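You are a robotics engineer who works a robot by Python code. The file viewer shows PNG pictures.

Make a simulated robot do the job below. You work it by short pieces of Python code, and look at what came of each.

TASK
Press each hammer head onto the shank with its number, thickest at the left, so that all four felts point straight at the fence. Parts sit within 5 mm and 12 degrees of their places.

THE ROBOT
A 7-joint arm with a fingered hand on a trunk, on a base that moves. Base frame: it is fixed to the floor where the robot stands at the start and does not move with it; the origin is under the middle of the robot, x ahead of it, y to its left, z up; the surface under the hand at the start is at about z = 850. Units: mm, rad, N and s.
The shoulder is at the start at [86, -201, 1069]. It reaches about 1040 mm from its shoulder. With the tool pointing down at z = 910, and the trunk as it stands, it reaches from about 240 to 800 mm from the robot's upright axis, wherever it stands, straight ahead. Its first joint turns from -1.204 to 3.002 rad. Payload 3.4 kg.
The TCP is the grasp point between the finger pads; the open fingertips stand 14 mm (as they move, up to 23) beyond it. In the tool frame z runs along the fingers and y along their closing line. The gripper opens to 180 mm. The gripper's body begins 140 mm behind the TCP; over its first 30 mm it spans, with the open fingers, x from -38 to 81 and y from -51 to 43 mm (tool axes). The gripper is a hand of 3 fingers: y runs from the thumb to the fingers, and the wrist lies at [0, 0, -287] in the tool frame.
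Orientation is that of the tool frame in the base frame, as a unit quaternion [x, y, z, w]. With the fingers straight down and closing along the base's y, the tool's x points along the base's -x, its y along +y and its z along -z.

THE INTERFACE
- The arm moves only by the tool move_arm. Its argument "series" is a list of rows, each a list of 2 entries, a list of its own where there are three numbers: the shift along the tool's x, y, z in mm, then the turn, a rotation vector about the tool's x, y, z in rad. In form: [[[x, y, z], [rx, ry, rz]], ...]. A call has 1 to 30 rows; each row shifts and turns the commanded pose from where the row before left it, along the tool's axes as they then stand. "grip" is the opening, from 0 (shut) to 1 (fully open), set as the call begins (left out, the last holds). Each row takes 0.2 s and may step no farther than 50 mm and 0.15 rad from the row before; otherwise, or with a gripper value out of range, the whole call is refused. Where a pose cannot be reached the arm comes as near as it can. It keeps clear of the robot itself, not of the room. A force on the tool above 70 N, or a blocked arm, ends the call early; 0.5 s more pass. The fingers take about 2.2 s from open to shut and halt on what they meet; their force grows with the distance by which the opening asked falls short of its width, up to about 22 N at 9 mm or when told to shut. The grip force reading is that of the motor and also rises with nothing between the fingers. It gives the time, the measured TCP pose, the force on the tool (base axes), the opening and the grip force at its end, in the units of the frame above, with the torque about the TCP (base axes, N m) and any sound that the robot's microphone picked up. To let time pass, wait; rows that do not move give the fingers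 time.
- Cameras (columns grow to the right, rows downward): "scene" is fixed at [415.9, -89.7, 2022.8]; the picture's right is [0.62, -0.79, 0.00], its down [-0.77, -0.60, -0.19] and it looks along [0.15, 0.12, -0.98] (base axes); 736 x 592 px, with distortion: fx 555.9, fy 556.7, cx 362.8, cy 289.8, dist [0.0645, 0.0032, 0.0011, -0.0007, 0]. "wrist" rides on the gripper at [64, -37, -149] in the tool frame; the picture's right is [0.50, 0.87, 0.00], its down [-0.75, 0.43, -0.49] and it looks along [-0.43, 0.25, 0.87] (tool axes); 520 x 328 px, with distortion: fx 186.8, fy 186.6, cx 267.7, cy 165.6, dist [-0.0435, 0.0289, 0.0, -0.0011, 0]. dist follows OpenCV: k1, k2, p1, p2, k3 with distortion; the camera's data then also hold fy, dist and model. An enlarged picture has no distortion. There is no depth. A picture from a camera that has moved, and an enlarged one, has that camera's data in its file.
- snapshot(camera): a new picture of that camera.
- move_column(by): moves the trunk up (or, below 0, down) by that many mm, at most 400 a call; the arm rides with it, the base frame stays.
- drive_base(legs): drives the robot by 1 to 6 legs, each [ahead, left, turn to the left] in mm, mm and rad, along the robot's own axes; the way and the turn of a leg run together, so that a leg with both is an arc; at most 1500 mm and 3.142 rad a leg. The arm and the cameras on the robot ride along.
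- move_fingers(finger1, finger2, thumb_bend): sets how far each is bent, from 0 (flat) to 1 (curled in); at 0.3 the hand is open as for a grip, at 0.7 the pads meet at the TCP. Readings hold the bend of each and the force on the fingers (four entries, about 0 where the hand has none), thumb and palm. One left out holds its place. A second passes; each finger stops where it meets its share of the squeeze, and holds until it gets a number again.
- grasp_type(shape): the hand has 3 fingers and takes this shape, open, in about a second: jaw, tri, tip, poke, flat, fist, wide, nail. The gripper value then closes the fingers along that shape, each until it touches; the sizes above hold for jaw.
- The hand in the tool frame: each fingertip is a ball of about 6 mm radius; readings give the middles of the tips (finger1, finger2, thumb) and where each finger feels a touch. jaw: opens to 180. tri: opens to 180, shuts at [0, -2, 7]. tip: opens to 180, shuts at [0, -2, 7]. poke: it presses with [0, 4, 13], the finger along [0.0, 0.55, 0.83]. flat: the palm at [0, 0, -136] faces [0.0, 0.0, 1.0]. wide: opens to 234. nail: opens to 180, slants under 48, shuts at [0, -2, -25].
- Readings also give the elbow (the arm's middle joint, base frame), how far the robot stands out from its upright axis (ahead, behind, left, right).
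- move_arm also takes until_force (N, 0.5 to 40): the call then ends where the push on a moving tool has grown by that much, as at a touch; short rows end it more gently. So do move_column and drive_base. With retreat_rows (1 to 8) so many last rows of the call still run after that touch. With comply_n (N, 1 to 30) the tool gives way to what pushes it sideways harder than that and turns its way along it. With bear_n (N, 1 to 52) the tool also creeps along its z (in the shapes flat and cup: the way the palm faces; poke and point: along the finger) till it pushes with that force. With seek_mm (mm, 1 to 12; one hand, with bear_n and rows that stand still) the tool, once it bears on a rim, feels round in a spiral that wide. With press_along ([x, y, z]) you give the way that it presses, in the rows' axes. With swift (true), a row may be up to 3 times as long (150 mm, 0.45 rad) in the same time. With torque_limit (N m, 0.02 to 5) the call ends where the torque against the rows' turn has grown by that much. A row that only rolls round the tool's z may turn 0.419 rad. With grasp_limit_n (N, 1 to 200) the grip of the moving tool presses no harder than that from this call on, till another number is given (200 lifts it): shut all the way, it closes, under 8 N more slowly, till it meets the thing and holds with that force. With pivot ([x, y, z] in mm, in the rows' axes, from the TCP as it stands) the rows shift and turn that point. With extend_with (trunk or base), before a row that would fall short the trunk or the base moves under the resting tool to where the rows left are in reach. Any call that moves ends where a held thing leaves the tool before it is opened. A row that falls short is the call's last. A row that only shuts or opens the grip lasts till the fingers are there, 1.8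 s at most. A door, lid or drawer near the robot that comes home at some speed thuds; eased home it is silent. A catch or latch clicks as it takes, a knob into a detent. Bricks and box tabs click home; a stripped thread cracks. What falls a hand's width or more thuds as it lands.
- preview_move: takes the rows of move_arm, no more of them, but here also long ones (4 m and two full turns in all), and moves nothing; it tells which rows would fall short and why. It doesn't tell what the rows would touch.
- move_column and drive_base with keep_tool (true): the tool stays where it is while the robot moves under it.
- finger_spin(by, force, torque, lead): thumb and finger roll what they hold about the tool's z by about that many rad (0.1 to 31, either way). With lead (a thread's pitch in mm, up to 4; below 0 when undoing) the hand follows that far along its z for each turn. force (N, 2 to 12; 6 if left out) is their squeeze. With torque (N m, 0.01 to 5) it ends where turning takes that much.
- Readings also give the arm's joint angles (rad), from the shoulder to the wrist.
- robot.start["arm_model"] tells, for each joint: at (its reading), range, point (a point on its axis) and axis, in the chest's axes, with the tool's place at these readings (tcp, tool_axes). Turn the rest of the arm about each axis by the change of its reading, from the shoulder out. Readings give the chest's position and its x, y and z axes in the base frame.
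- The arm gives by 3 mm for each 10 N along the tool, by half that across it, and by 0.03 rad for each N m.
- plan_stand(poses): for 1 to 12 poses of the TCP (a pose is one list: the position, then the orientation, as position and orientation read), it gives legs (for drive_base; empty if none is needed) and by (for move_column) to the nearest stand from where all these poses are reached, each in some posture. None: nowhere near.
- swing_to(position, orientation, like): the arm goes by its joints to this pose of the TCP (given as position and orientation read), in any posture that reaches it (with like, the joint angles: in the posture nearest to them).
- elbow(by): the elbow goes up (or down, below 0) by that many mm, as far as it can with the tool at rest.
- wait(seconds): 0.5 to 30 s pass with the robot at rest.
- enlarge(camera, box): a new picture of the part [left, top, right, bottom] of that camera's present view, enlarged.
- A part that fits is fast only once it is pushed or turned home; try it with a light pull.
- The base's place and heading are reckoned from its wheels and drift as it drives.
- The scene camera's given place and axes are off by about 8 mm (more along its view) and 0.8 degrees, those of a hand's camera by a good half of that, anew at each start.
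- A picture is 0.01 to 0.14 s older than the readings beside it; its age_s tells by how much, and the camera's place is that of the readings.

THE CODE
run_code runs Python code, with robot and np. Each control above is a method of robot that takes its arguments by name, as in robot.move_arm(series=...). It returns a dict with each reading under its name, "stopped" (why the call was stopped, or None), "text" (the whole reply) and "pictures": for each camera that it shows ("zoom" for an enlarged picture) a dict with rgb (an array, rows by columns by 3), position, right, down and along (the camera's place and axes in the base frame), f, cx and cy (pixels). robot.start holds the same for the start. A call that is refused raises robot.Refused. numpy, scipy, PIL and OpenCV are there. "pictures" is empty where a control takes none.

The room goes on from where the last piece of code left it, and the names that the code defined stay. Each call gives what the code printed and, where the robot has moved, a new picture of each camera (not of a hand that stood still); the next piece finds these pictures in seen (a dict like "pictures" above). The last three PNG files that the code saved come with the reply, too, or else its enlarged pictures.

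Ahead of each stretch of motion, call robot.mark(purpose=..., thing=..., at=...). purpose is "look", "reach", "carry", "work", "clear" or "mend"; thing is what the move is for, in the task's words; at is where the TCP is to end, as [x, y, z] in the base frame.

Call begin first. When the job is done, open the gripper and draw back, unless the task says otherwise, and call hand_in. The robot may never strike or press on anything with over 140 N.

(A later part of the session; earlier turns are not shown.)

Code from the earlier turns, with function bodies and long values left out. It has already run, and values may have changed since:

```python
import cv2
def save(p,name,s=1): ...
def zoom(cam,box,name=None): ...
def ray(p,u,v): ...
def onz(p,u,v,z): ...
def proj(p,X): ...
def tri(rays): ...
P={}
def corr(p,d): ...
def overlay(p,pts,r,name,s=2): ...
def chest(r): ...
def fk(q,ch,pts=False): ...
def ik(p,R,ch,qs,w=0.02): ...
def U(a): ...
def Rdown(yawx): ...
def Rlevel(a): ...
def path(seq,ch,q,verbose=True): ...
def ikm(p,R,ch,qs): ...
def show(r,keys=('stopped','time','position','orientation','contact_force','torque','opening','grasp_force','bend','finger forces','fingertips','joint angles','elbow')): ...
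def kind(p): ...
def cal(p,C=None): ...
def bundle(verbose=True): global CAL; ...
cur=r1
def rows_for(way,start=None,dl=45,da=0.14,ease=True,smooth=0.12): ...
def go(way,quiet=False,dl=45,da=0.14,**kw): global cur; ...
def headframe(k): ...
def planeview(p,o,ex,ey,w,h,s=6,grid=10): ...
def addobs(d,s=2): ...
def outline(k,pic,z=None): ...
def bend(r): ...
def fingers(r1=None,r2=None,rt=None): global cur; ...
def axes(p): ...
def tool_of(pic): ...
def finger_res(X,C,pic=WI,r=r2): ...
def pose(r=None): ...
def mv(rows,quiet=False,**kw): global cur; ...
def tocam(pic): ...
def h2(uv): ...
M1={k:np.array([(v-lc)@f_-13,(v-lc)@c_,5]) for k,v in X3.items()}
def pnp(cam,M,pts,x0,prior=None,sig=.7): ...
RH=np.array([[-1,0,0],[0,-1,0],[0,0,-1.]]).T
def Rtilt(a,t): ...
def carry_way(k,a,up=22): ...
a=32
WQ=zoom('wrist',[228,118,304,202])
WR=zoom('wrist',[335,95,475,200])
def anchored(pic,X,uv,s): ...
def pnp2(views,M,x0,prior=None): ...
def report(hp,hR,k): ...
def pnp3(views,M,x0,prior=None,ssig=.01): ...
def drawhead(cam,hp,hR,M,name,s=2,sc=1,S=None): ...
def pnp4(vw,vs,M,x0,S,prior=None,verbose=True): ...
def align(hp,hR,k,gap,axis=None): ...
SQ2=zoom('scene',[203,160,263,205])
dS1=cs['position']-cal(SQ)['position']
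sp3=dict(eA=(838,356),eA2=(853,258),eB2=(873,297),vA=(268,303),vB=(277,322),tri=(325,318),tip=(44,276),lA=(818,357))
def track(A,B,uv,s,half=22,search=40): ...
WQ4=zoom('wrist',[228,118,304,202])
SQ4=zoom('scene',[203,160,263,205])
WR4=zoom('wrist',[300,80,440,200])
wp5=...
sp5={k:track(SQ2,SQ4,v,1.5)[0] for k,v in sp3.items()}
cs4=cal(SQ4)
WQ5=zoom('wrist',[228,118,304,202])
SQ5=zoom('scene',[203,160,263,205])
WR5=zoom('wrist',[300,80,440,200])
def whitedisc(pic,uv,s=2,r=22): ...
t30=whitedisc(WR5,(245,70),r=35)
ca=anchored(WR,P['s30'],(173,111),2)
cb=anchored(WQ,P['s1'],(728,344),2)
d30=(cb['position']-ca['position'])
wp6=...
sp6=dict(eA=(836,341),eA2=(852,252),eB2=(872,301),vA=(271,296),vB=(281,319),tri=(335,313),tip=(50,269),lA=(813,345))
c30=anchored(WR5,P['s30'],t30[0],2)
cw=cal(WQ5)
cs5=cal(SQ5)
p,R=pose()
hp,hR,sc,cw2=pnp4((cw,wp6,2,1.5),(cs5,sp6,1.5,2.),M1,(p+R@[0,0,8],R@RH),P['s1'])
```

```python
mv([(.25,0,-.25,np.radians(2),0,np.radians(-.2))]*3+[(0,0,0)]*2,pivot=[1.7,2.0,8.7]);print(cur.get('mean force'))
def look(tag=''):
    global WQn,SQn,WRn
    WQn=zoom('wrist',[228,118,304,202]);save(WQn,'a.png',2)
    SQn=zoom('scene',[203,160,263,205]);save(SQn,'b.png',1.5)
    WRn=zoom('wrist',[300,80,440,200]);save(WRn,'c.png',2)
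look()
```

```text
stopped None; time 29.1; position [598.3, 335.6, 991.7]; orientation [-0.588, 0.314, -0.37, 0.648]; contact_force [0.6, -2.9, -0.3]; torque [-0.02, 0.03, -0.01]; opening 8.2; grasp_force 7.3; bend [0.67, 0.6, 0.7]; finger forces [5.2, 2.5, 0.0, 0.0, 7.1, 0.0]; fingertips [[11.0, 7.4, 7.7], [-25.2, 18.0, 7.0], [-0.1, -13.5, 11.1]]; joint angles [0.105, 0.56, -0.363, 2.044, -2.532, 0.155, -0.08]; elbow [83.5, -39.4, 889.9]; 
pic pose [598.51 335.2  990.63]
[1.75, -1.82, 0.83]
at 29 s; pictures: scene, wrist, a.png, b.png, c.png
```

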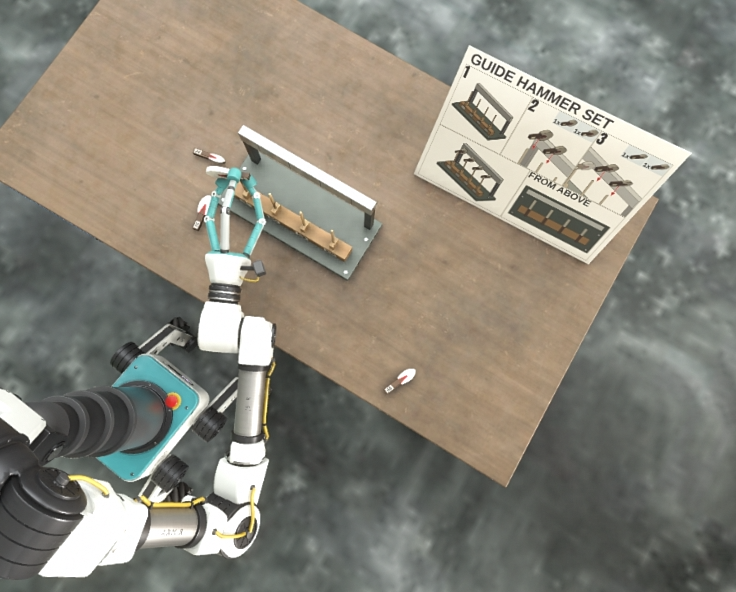

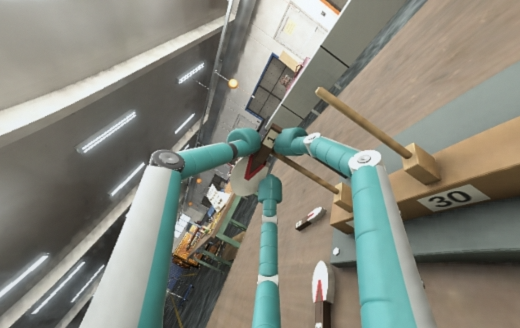

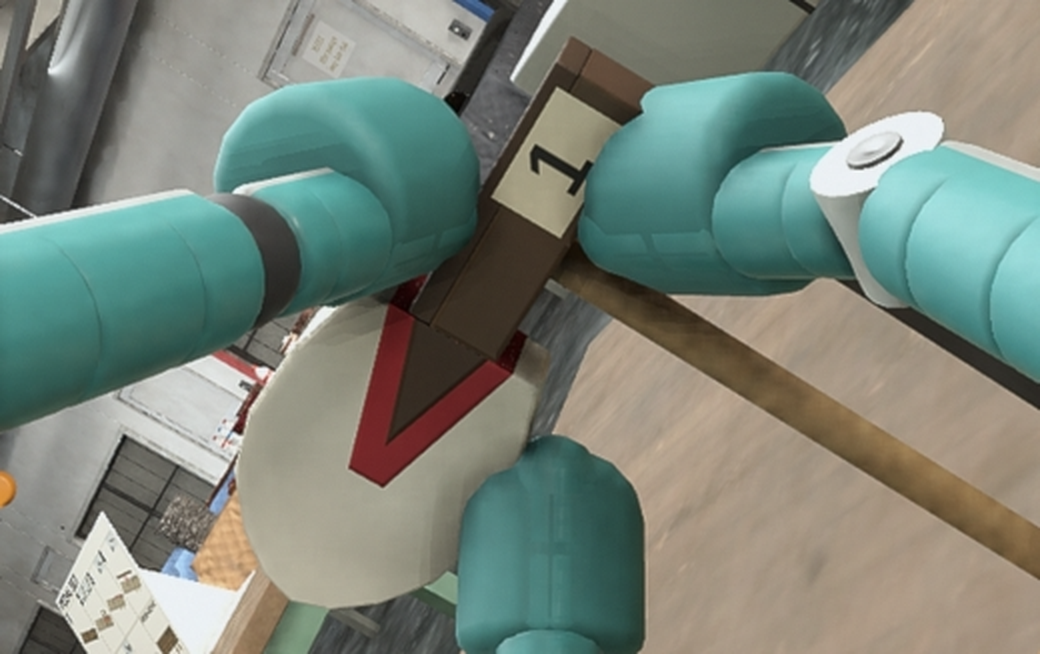

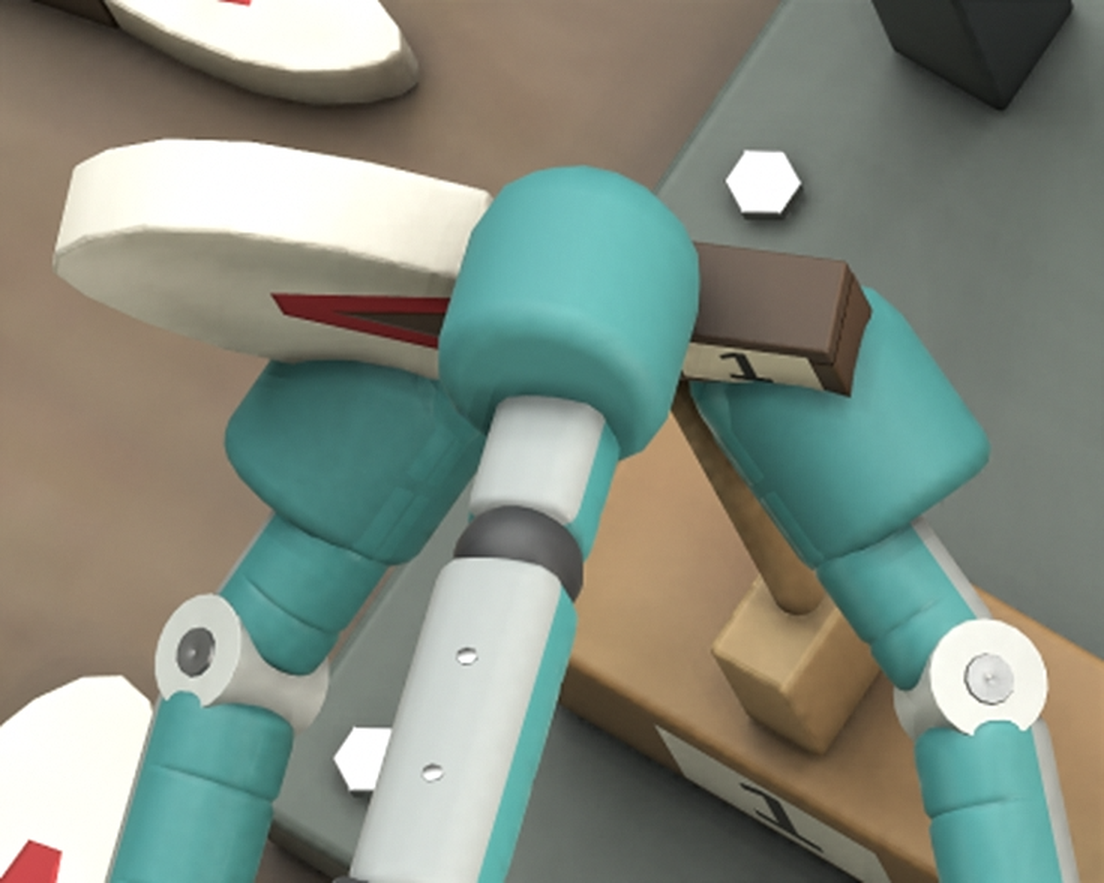

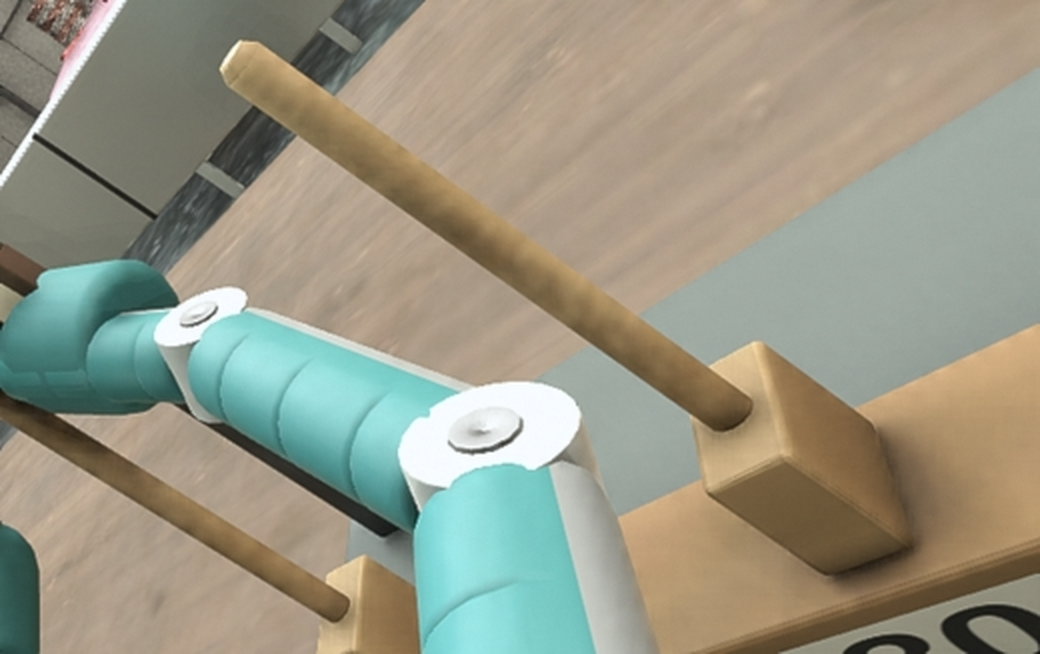

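```python
p,R=pose();dn=R.T@[0,0,-1.]
mv([dn*1+[.7,0,0],dn*1+[.6,0,-.2],dn*1+[0,0,-.2]]+[(0,0,0)]*3);print(cur.get('mean force'),R.T@cur['mean force'],cur.get('touch'))
look()
```

```text
stopped None; time 30.8; position [598.6, 334.2, 990.1]; orientation [-0.586, 0.312, -0.371, 0.65]; contact_force [-1.2, 1.4, 3.9]; torque [0.03, -0.01, 0.03]; opening 9.5; grasp_force 5.8; bend [0.67, 0.6, 0.7]; finger forces [2.4, 1.3, 0.0, 0.0, 7.5, 0.0]; fingertips [[11.8, 6.9, 7.1], [-25.7, 16.1, 7.4], [0.0, -13.0, 12.1]]; joint angles [0.108, 0.572, -0.372, 2.032, -2.525, 0.131, -0.077]; elbow [89.0, -41.1, 894.2]; 
pic pose [598.55 333.64 990.85]
[-0.39, 1.36, 3.99] [-1.24 -3.96  0.84] [[13.3, 1.5, 8.3], [-26.6, 11.0, 8.0], [0.1, -10.2, 10.8]]
at 31 s; pictures: scene, wrist, a.png, b.png, c.png
```

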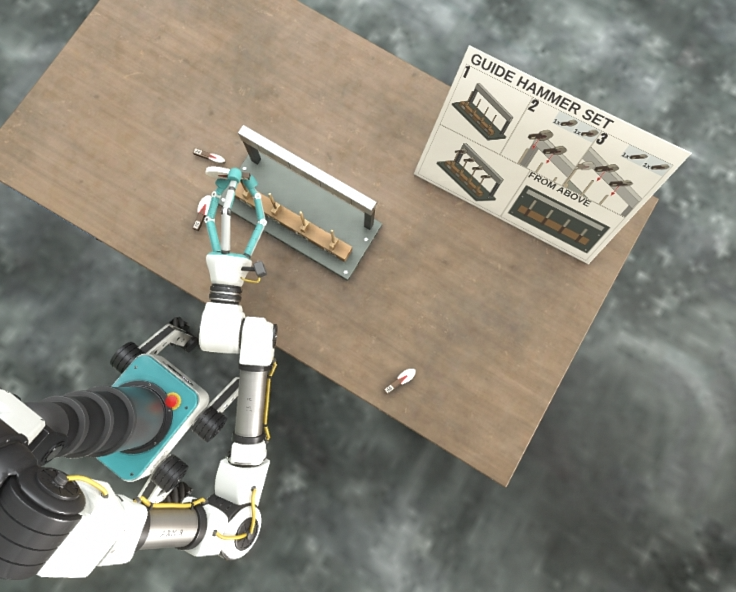

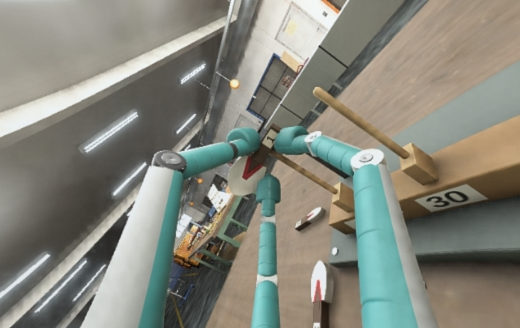

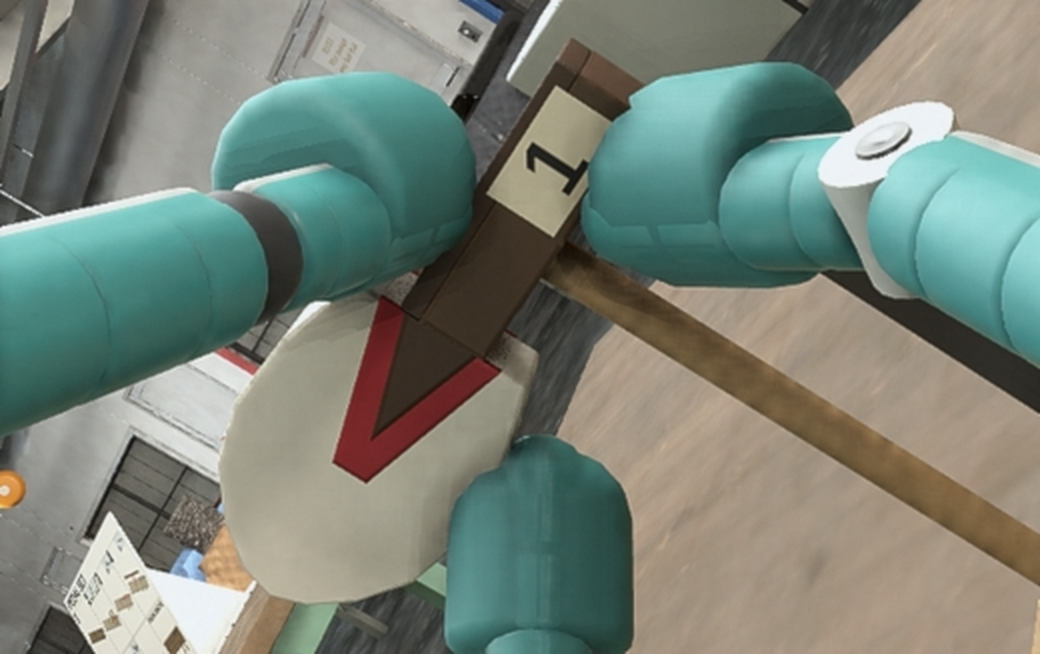

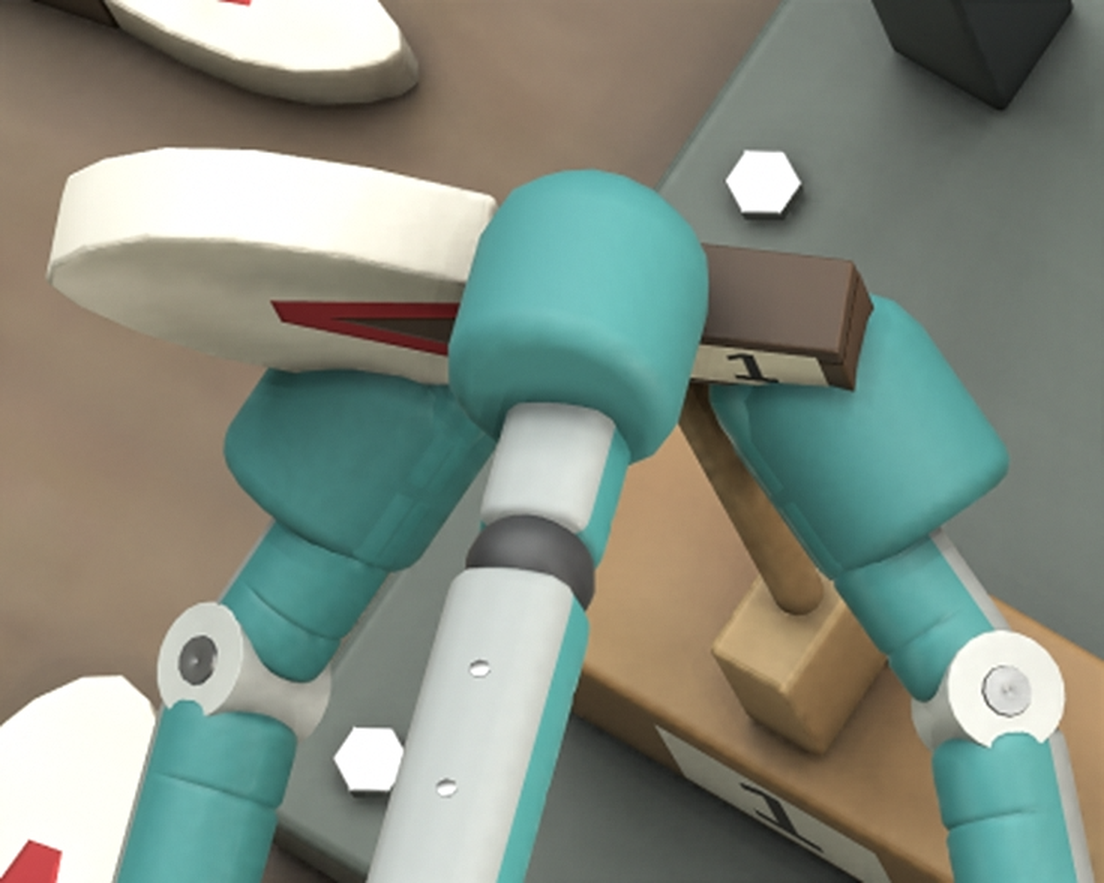

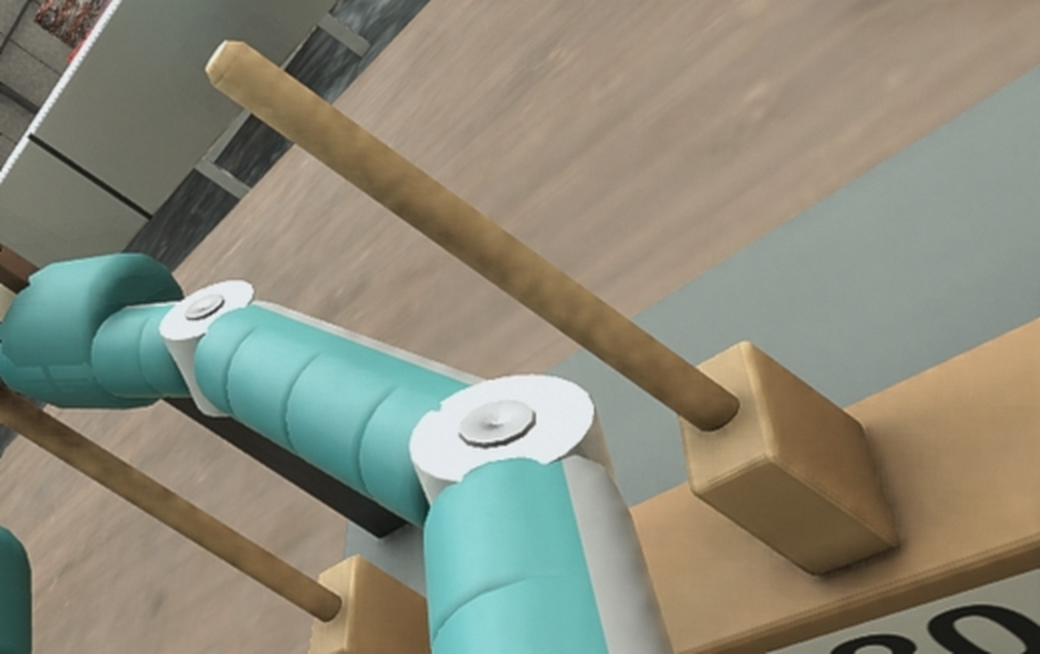

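```python
REF=dict(W=WQ5,wp=wp6,S=SQ5,sp={k:v for k,v in sp6.items() if k!='tri'},R=WR5,t=(246,69),k=1,nb='s30',d=d30,dS=dS1,M=M1)
def est(draw=False):
    F=REF
    w={k:track(F['W'],WQn,v,2,13,45) for k,v in F['wp'].items()};s={k:track(F['S'],SQn,v,1.5,18,45) for k,v in F['sp'].items()}
    t,q=track(F['R'],WRn,F['t'],2,20,45)
    w={k:v[0] for k,v in w.items() if v[1]>.8};s={k:v[0] for k,v in s.items() if v[1]>.8}
    c30=anchored(WRn,P[F['nb']],t,2);cw=cal(WQn);cw['position']=c30['position']+F['d']
    cs=cal(SQn);cs['position']=cs['position']+F['dS'];p,R=pose();S=P[f"s{F['k']}"]
    print('pts',len(w),len(s),'tip',t,q)
    hp,hR,sc,cw2=pnp4((cw,w,2,1.5),(cs,s,1.5,2.),F['M'],(p+R@[0,0,8],R@RH),S,verbose=False);report(hp,hR,F['k'])
    print('lean: forward %.1f, to tail %.1f deg; depth %.1f'%(np.degrees(hR[:,1]@U(a)),np.degrees(hR[:,1]@U(a-90)),(S-hp+5.9*hR[:,1])[2]))
    if draw: drawhead(cw2,hp,hR,F['M'],'a.png',2,sc,S);drawhead(cs,hp,hR,F['M'],'b.png',1.5,sc,S)
    return hp,hR
a=32
est()
p,R=pose();dn=R.T@[0,0,-1.]
mv([dn*1+[-.2,0,0],dn*1+[-.1,0,-.1],dn*1+[0,0,-.1]]+[(0,0,0)]*3);print(cur.get('mean force'),R.T@cur['mean force'],cur.get('touch'))
look();est()
```

```text
anchor shift [-0.01  0.1   0.33]
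pts 10 7 tip (217, 56) 0.81
pos [607.05 338.58 994.92] +- [0.13 0.14 0.1 ] rot +- [0.63 0.86 0.28] scale [-1.6  5. ] slide -3.0 rms 2.02
hole in tool [ 0.48 -2.85 10.24] head axes in tool [-7.41  1.53  1.43]
bore axis (base) [0.01 0.01 1.  ] mouth - shank tip (tool axes) [-0.4   2.65  0.5 ]
lean: forward 0.5, to tail -0.2 deg; depth 2.5
stopped None; time 32.1; position [598.6, 335.4, 989.0]; orientation [-0.585, 0.31, -0.37, 0.651]; contact_force [-0.1, 1.5, 6.0]; torque [0.03, -0.06, 0.04]; opening 9.5; grasp_force 5.6; bend [0.67, 0.6, 0.7]; finger forces [1.8, 1.0, 0.0, 0.0, 8.5, 0.0]; fingertips [[13.9, 6.0, 7.4], [-25.7, 16.1, 7.4], [0.1, -14.3, 12.0]]; joint angles [0.11, 0.572, -0.375, 2.026, -2.525, 0.122, -0.079]; elbow [89.0, -41.1, 894.2]; 
pic pose [598.06 334.58 989.4 ]
[-1.09, 1.59, 5.55] [-1.75 -5.58  0.6 ] [[13.3, 0.9, 7.9], [-24.9, 10.7, 8.8], [0.4, -10.4, 11.2]]
anchor shift [ 0.61 -0.76  0.91]
pts 10 7 tip (210, 51) 0.8
pos [607.2  338.62 995.02] +- [0.11 0.12 0.1 ] rot +- [0.57 0.78 0.27] scale [-1.6  3.5] slide -2.9 rms 1.83
hole in tool [ 1.63 -4.3  10.51] head axes in tool [-8.37  2.12  0.47]
bore axis (base) [0.01 0.03 1.  ] mouth - shank tip (tool axes) [-0.26  2.57  0.57]
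lean: forward 1.2, to tail -1.1 deg; depth 2.4
at 32 s; pictures: scene, wrist, a.png, b.png, c.png
```

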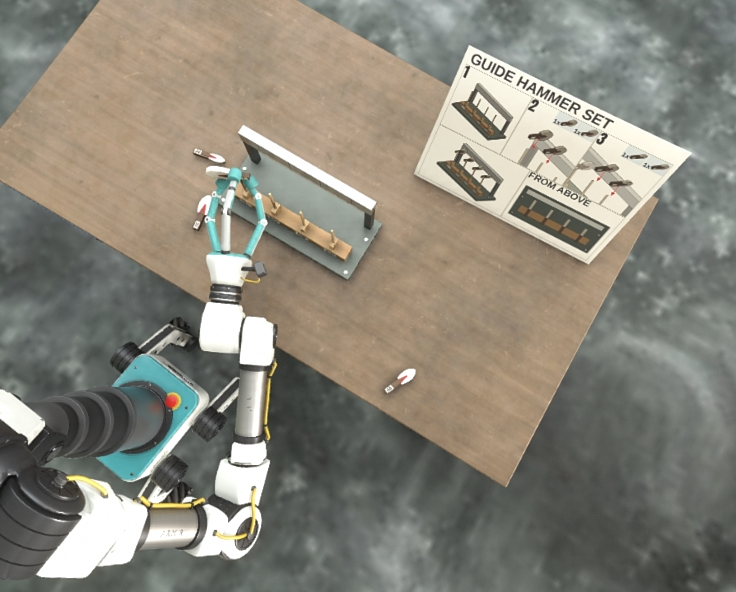

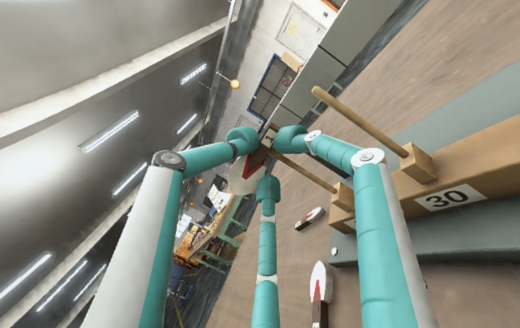

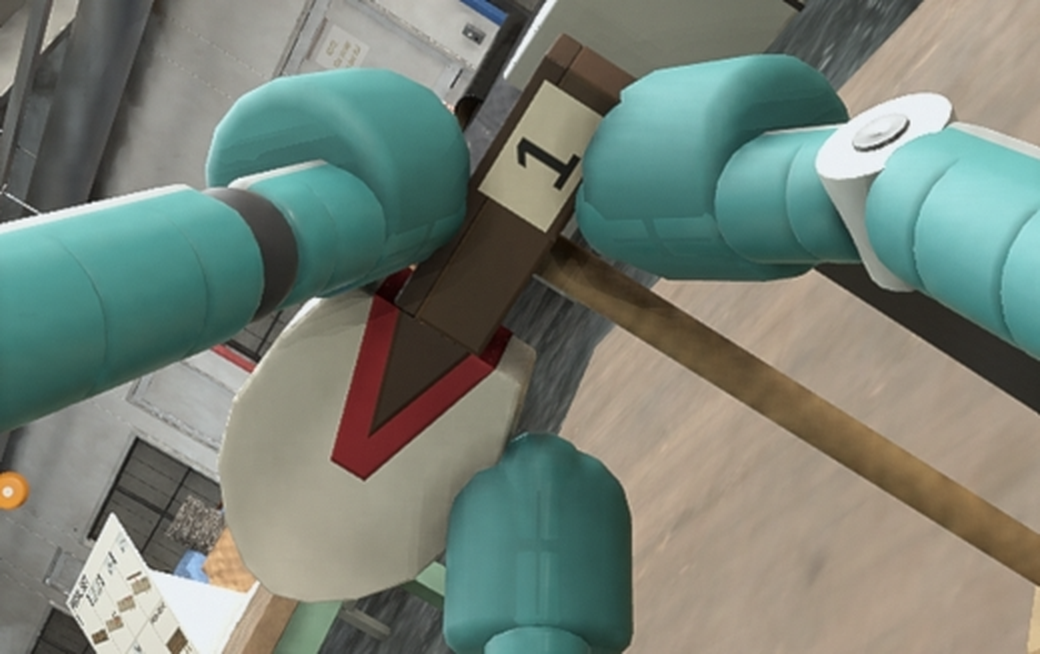

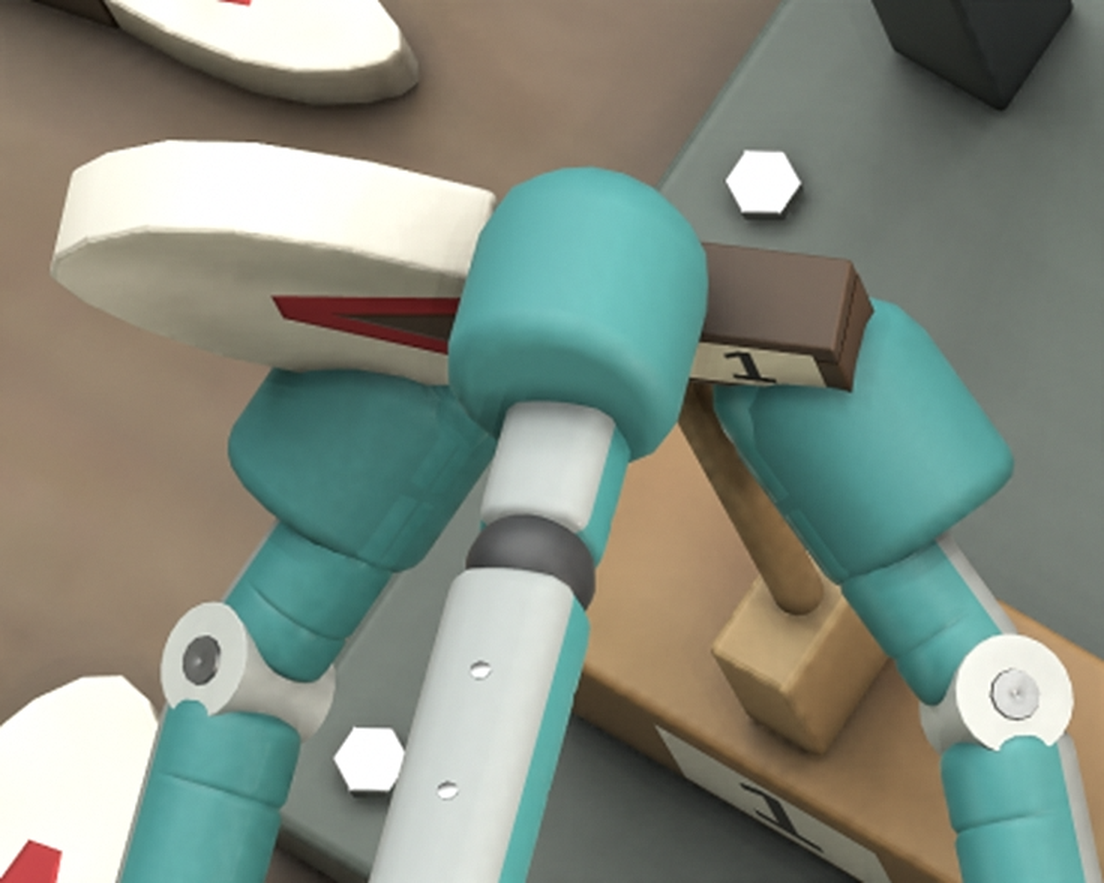

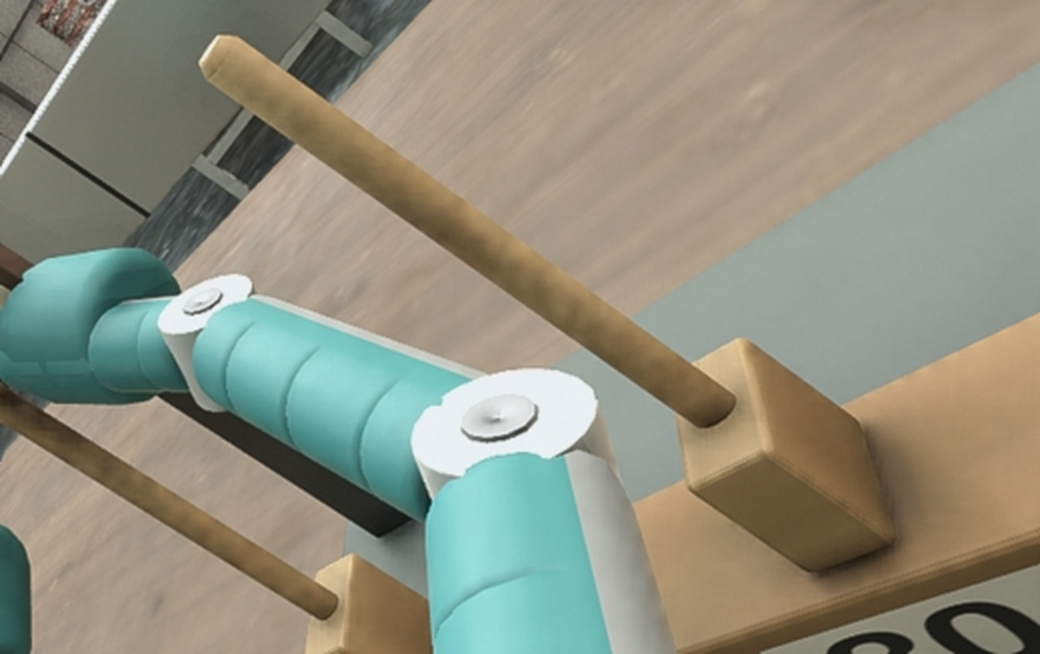

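```python
def press(d,back=0,side=0,n=4):
    p,R=pose();v=R.T@(np.array([0,0,-d])-back*U(a)+side*U(a-90))
    mv([v/n]*n+[(0,0,0)]*2,quiet=True)
    show(cur,('stopped','position','grasp_force','bend','finger forces','fingertips','touch','sound'));print('F tool',R.T@cur['mean force'])
    if 'sound' in cur['text'] or 'click' in cur['text']: print(cur['text'])
press(6,back=1.0)
look();est()
```

```text
stopped stopped in row 6: the held thing left the tool; the commanded pose is now the measured one; position [597.5, 331.9, 990.0]; grasp_force 4.8; bend [0.67, 0.61, 0.7]; finger forces [1.8, 0.6, 0.0, 0.0, 6.8, 0.0]; fingertips [[9.7, 9.3, 8.3], [-24.0, 14.6, 6.5], [0.8, -13.0, 11.6]]; touch [[10.8, 3.2, 9.1], [-25.0, 9.9, 7.9], [0.1, -9.3, 11.5]]; 
F tool [ 0.15 -9.22 -0.  ]
anchor shift [-0.32  5.04 12.07]
pts 10 2 tip (291, 71) 0.59
pos [ 601.54  337.29 1004.87] +- [0.48 0.6  0.35] rot +- [478.5  678.96 897.09] scale [1.1 3.1] slide -12.7 rms 6.88
hole in tool [ -2.23 -16.39   9.22] head axes in tool [-0.31  1.04  5.13]
bore axis (base) [-0.08 -0.12  0.99] mouth - shank tip (tool axes) [-2.32 -7.92 -2.68]
lean: forward -7.4, to tail 3.5 deg; depth -7.5
at 34 s; pictures: scene, wrist, a.png, b.png, c.png
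```

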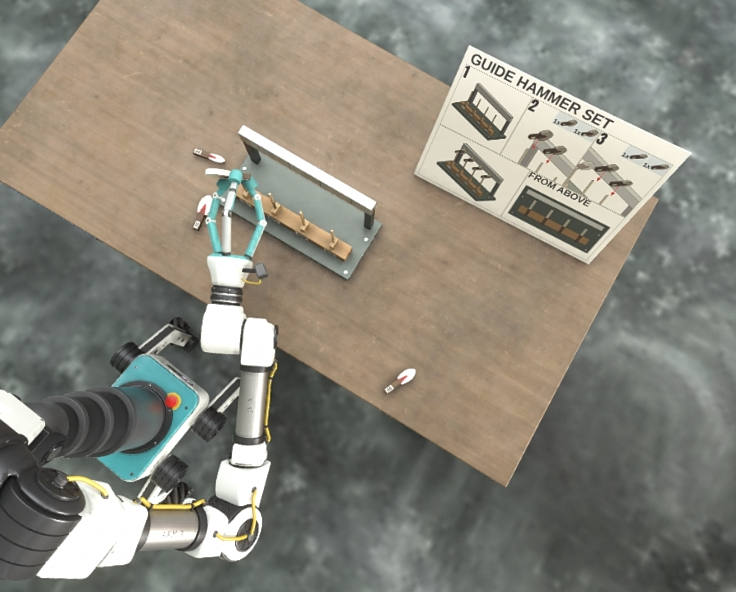

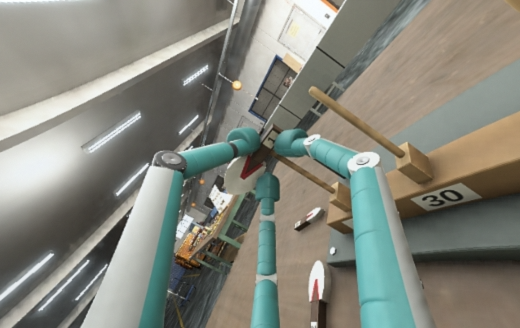

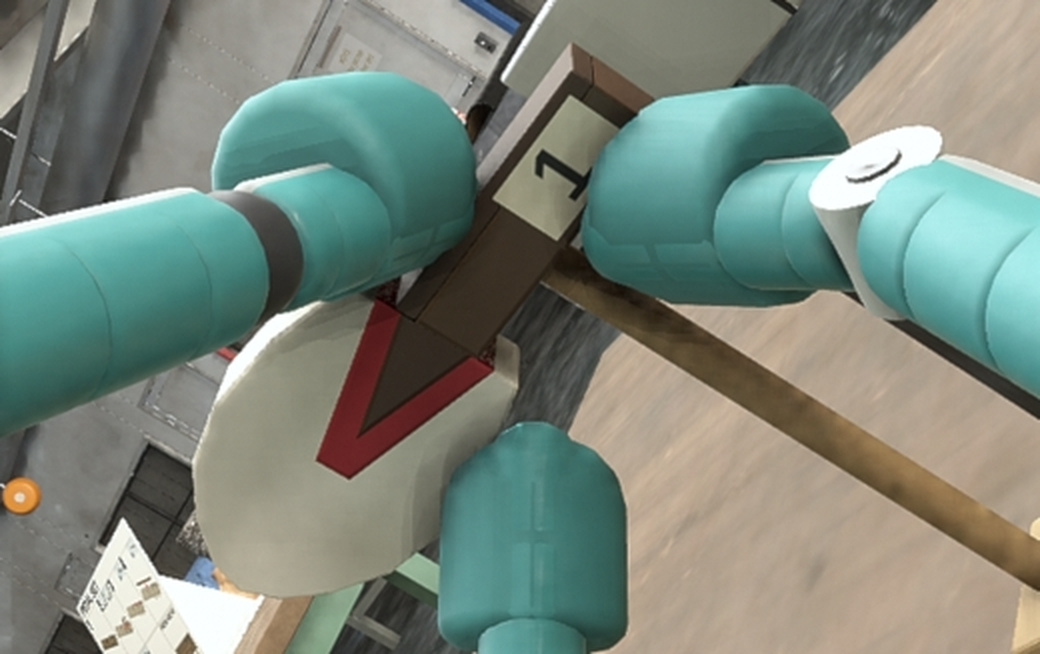

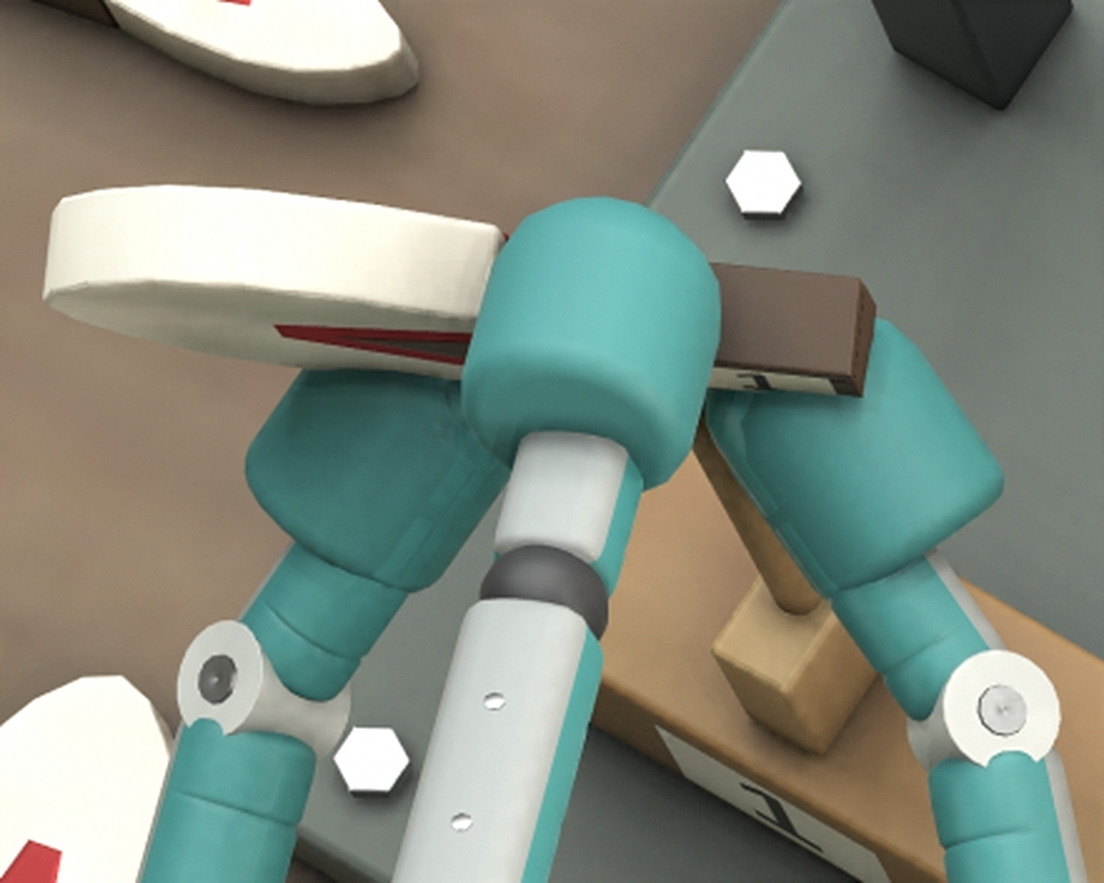

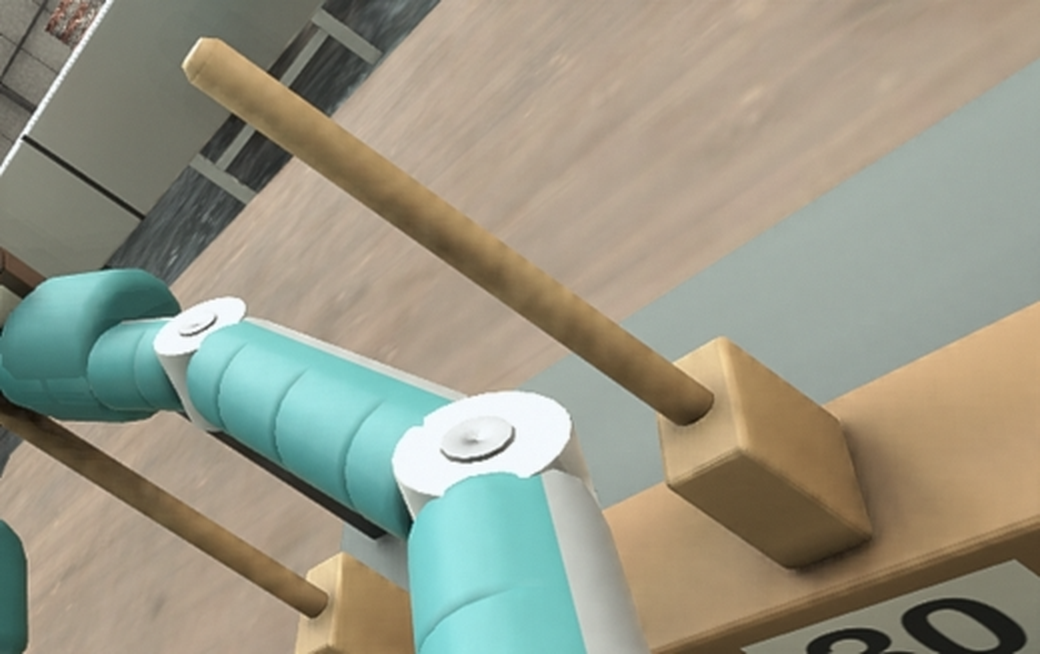

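```python
print(cur['text'])
def est2(w,s,t,draw=False):
    F=REF
    c30=anchored(WRn,P[F['nb']],t,2);cw=cal(WQn);cw['position']=c30['position']+F['d']
    cs=cal(SQn);cs['position']=cs['position']+F['dS'];p,R=pose();S=P[f"s{F['k']}"]
    hp,hR,sc,cw2=pnp4((cw,w,2,1.5),(cs,s,1.5,2.),F['M'],(p+R@[0,0,8],R@RH),S,verbose=False);report(hp,hR,F['k'])
    print('lean: forward %.1f, to tail %.1f deg; depth %.1f'%(np.degrees(hR[:,1]@U(a)),np.degrees(hR[:,1]@U(a-90)),(S-hp+5.9*hR[:,1])[2]))
    if draw: drawhead(cw2,hp,hR,F['M'],'a.png',2,sc,S);drawhead(cs,hp,hR,F['M'],'b.png',1.5,sc,S)
    return hp,hR
est2(dict(lA=(572,94),lC=(557,241),lD=(494,198),vA=(317,460),vB=(349,478),tri=(359,437),rA=(377,300),rB=(494,368),eA=(573,72),eA2=(573,42)),
 dict(eA=(853,374),eA2=(861,279),eB2=(876,303),vA=(274,325),vB=(280,337),tip=(45,296),lA=(830,376)),(192,53),True)
```

```text
time: 33.7
position: [597.5, 331.9, 990.0]
orientation: [-0.582, 0.308, -0.372, 0.654]
contact_force: [-2.4, 0.1, 4.1]
mean force: [-1.04, -0.51, 9.15]
torque: [0.01, -0.03, 0.01]
opening: 9.4
grasp_force: 4.8
shape: fingers
bend: [0.67, 0.61, 0.7]
finger forces: [1.8, 0.6, 0.0, 0.0, 6.8, 0.0]
fingertips: [[9.7, 9.3, 8.3], [-24.0, 14.6, 6.5], [0.8, -13.0, 11.6]]
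touch: [[10.8, 3.2, 9.1], [-25.0, 9.9, 7.9], [0.1, -9.3, 11.5]]
joint angles: [0.106, 0.579, -0.38, 2.019, -2.522, 0.098, -0.079]
elbow: [87.0, -43.3, 894.8]
joints allow a turn about the tool's z of: [6.283, -3.316]
trunk travel left (down, up): [-328.0, 214.0]
robot x, y, heading: [-0.3, 356.8, 0.001]
stands out: [618.0, 261.0, 259.0, 488.0]
chest position: [17.8, 353.0, 1221.2]
chest axes: [[0.9987, 0.0007, -0.0509], [-0.0005, 1.0, 0.0038], [0.0509, -0.0038, 0.9987]]
stopped in row 6: the held thing left the tool; the commanded pose is now the measured one
anchor shift [0.14 0.13 1.8 ]
pos [606.59 337.81 993.29] +- [0.1  0.12 0.1 ] rot +- [0.6  0.82 0.26] scale [-1.4  2. ] slide -2.0 rms 1.71
hole in tool [-0.34 -4.25 12.18] head axes in tool [ 0.59 -0.37  5.57]
bore axis (base) [-0.08 -0.13  0.99] mouth - shank tip (tool axes) [-0.47  4.21  0.36]
lean: forward -8.2, to tail 3.9 deg; depth 4.0
at 34 s; pictures: a.png, b.png
```

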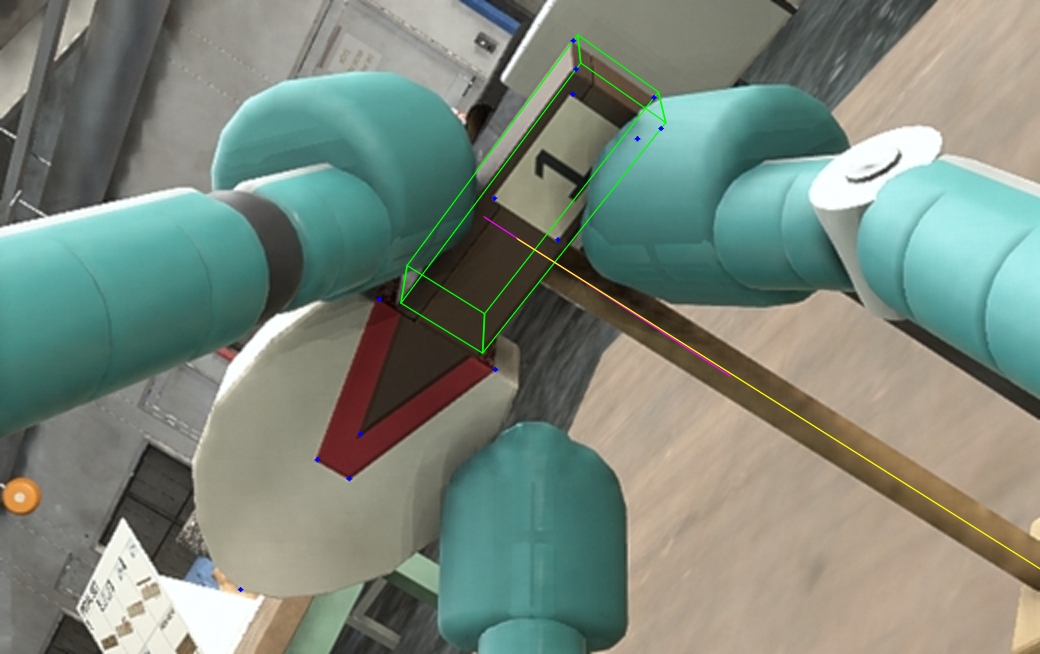

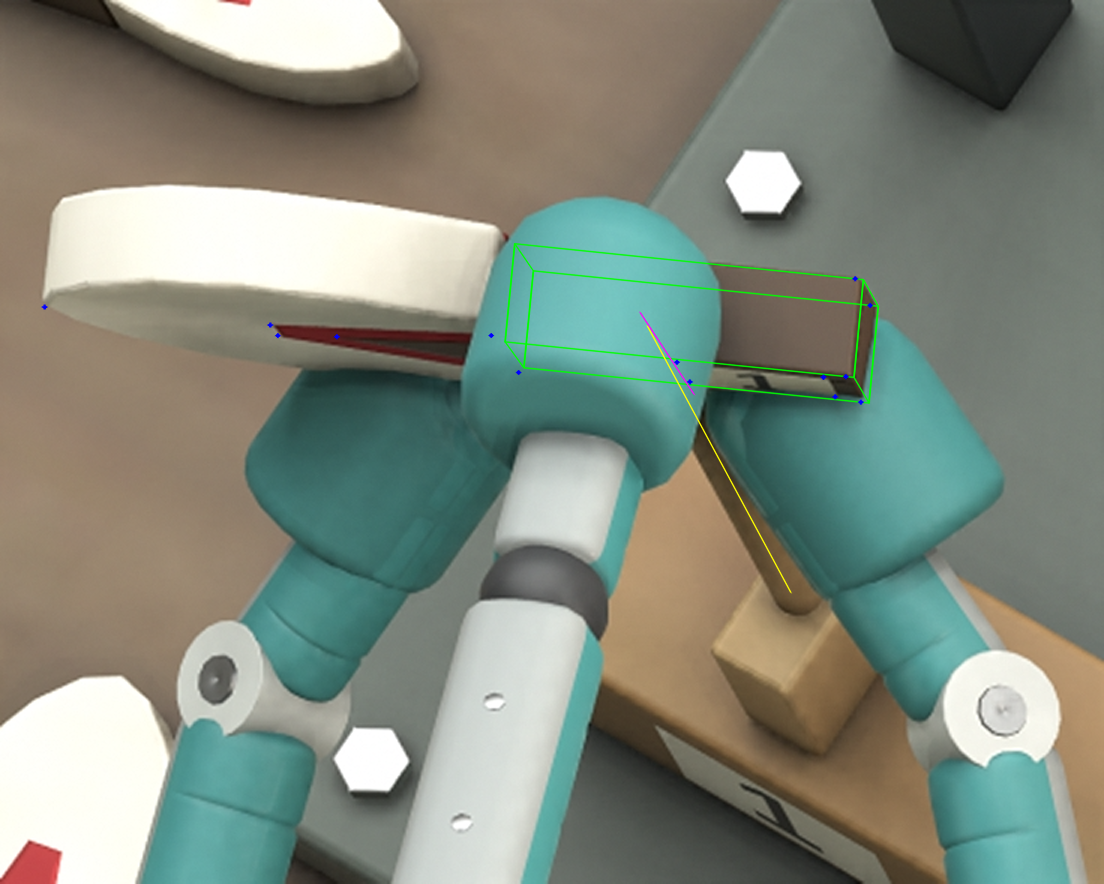

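```python
press(4,back=-1.6,side=-.7)
look()
def tipnb(pic,near,s=2):
    return track(REF['R'],pic,REF['t'],2,20,25) if near is None else near
REF.update(R=zoom('wrist',[300,80,440,200]))
```

```text
stopped stopped in row 6: the held thing left the tool; the commanded pose is now the measured one; position [597.8, 332.0, 989.8]; grasp_force 4.3; bend [0.66, 0.6, 0.7]; finger forces [1.2, 0.7, 0.1, 0.1, 5.0, 0.1]; fingertips [[11.2, 7.7, 6.7], [-24.0, 14.6, 6.5], [0.2, -12.8, 16.0]]; touch [[13.3, 2.5, 12.3], [-26.3, 10.2, 8.7], [0.0, -9.4, 14.0]]; 
F tool [-1.34 -5.98 -2.81]
at 36 s; pictures: scene, wrist, a.png, b.png, c.png
```

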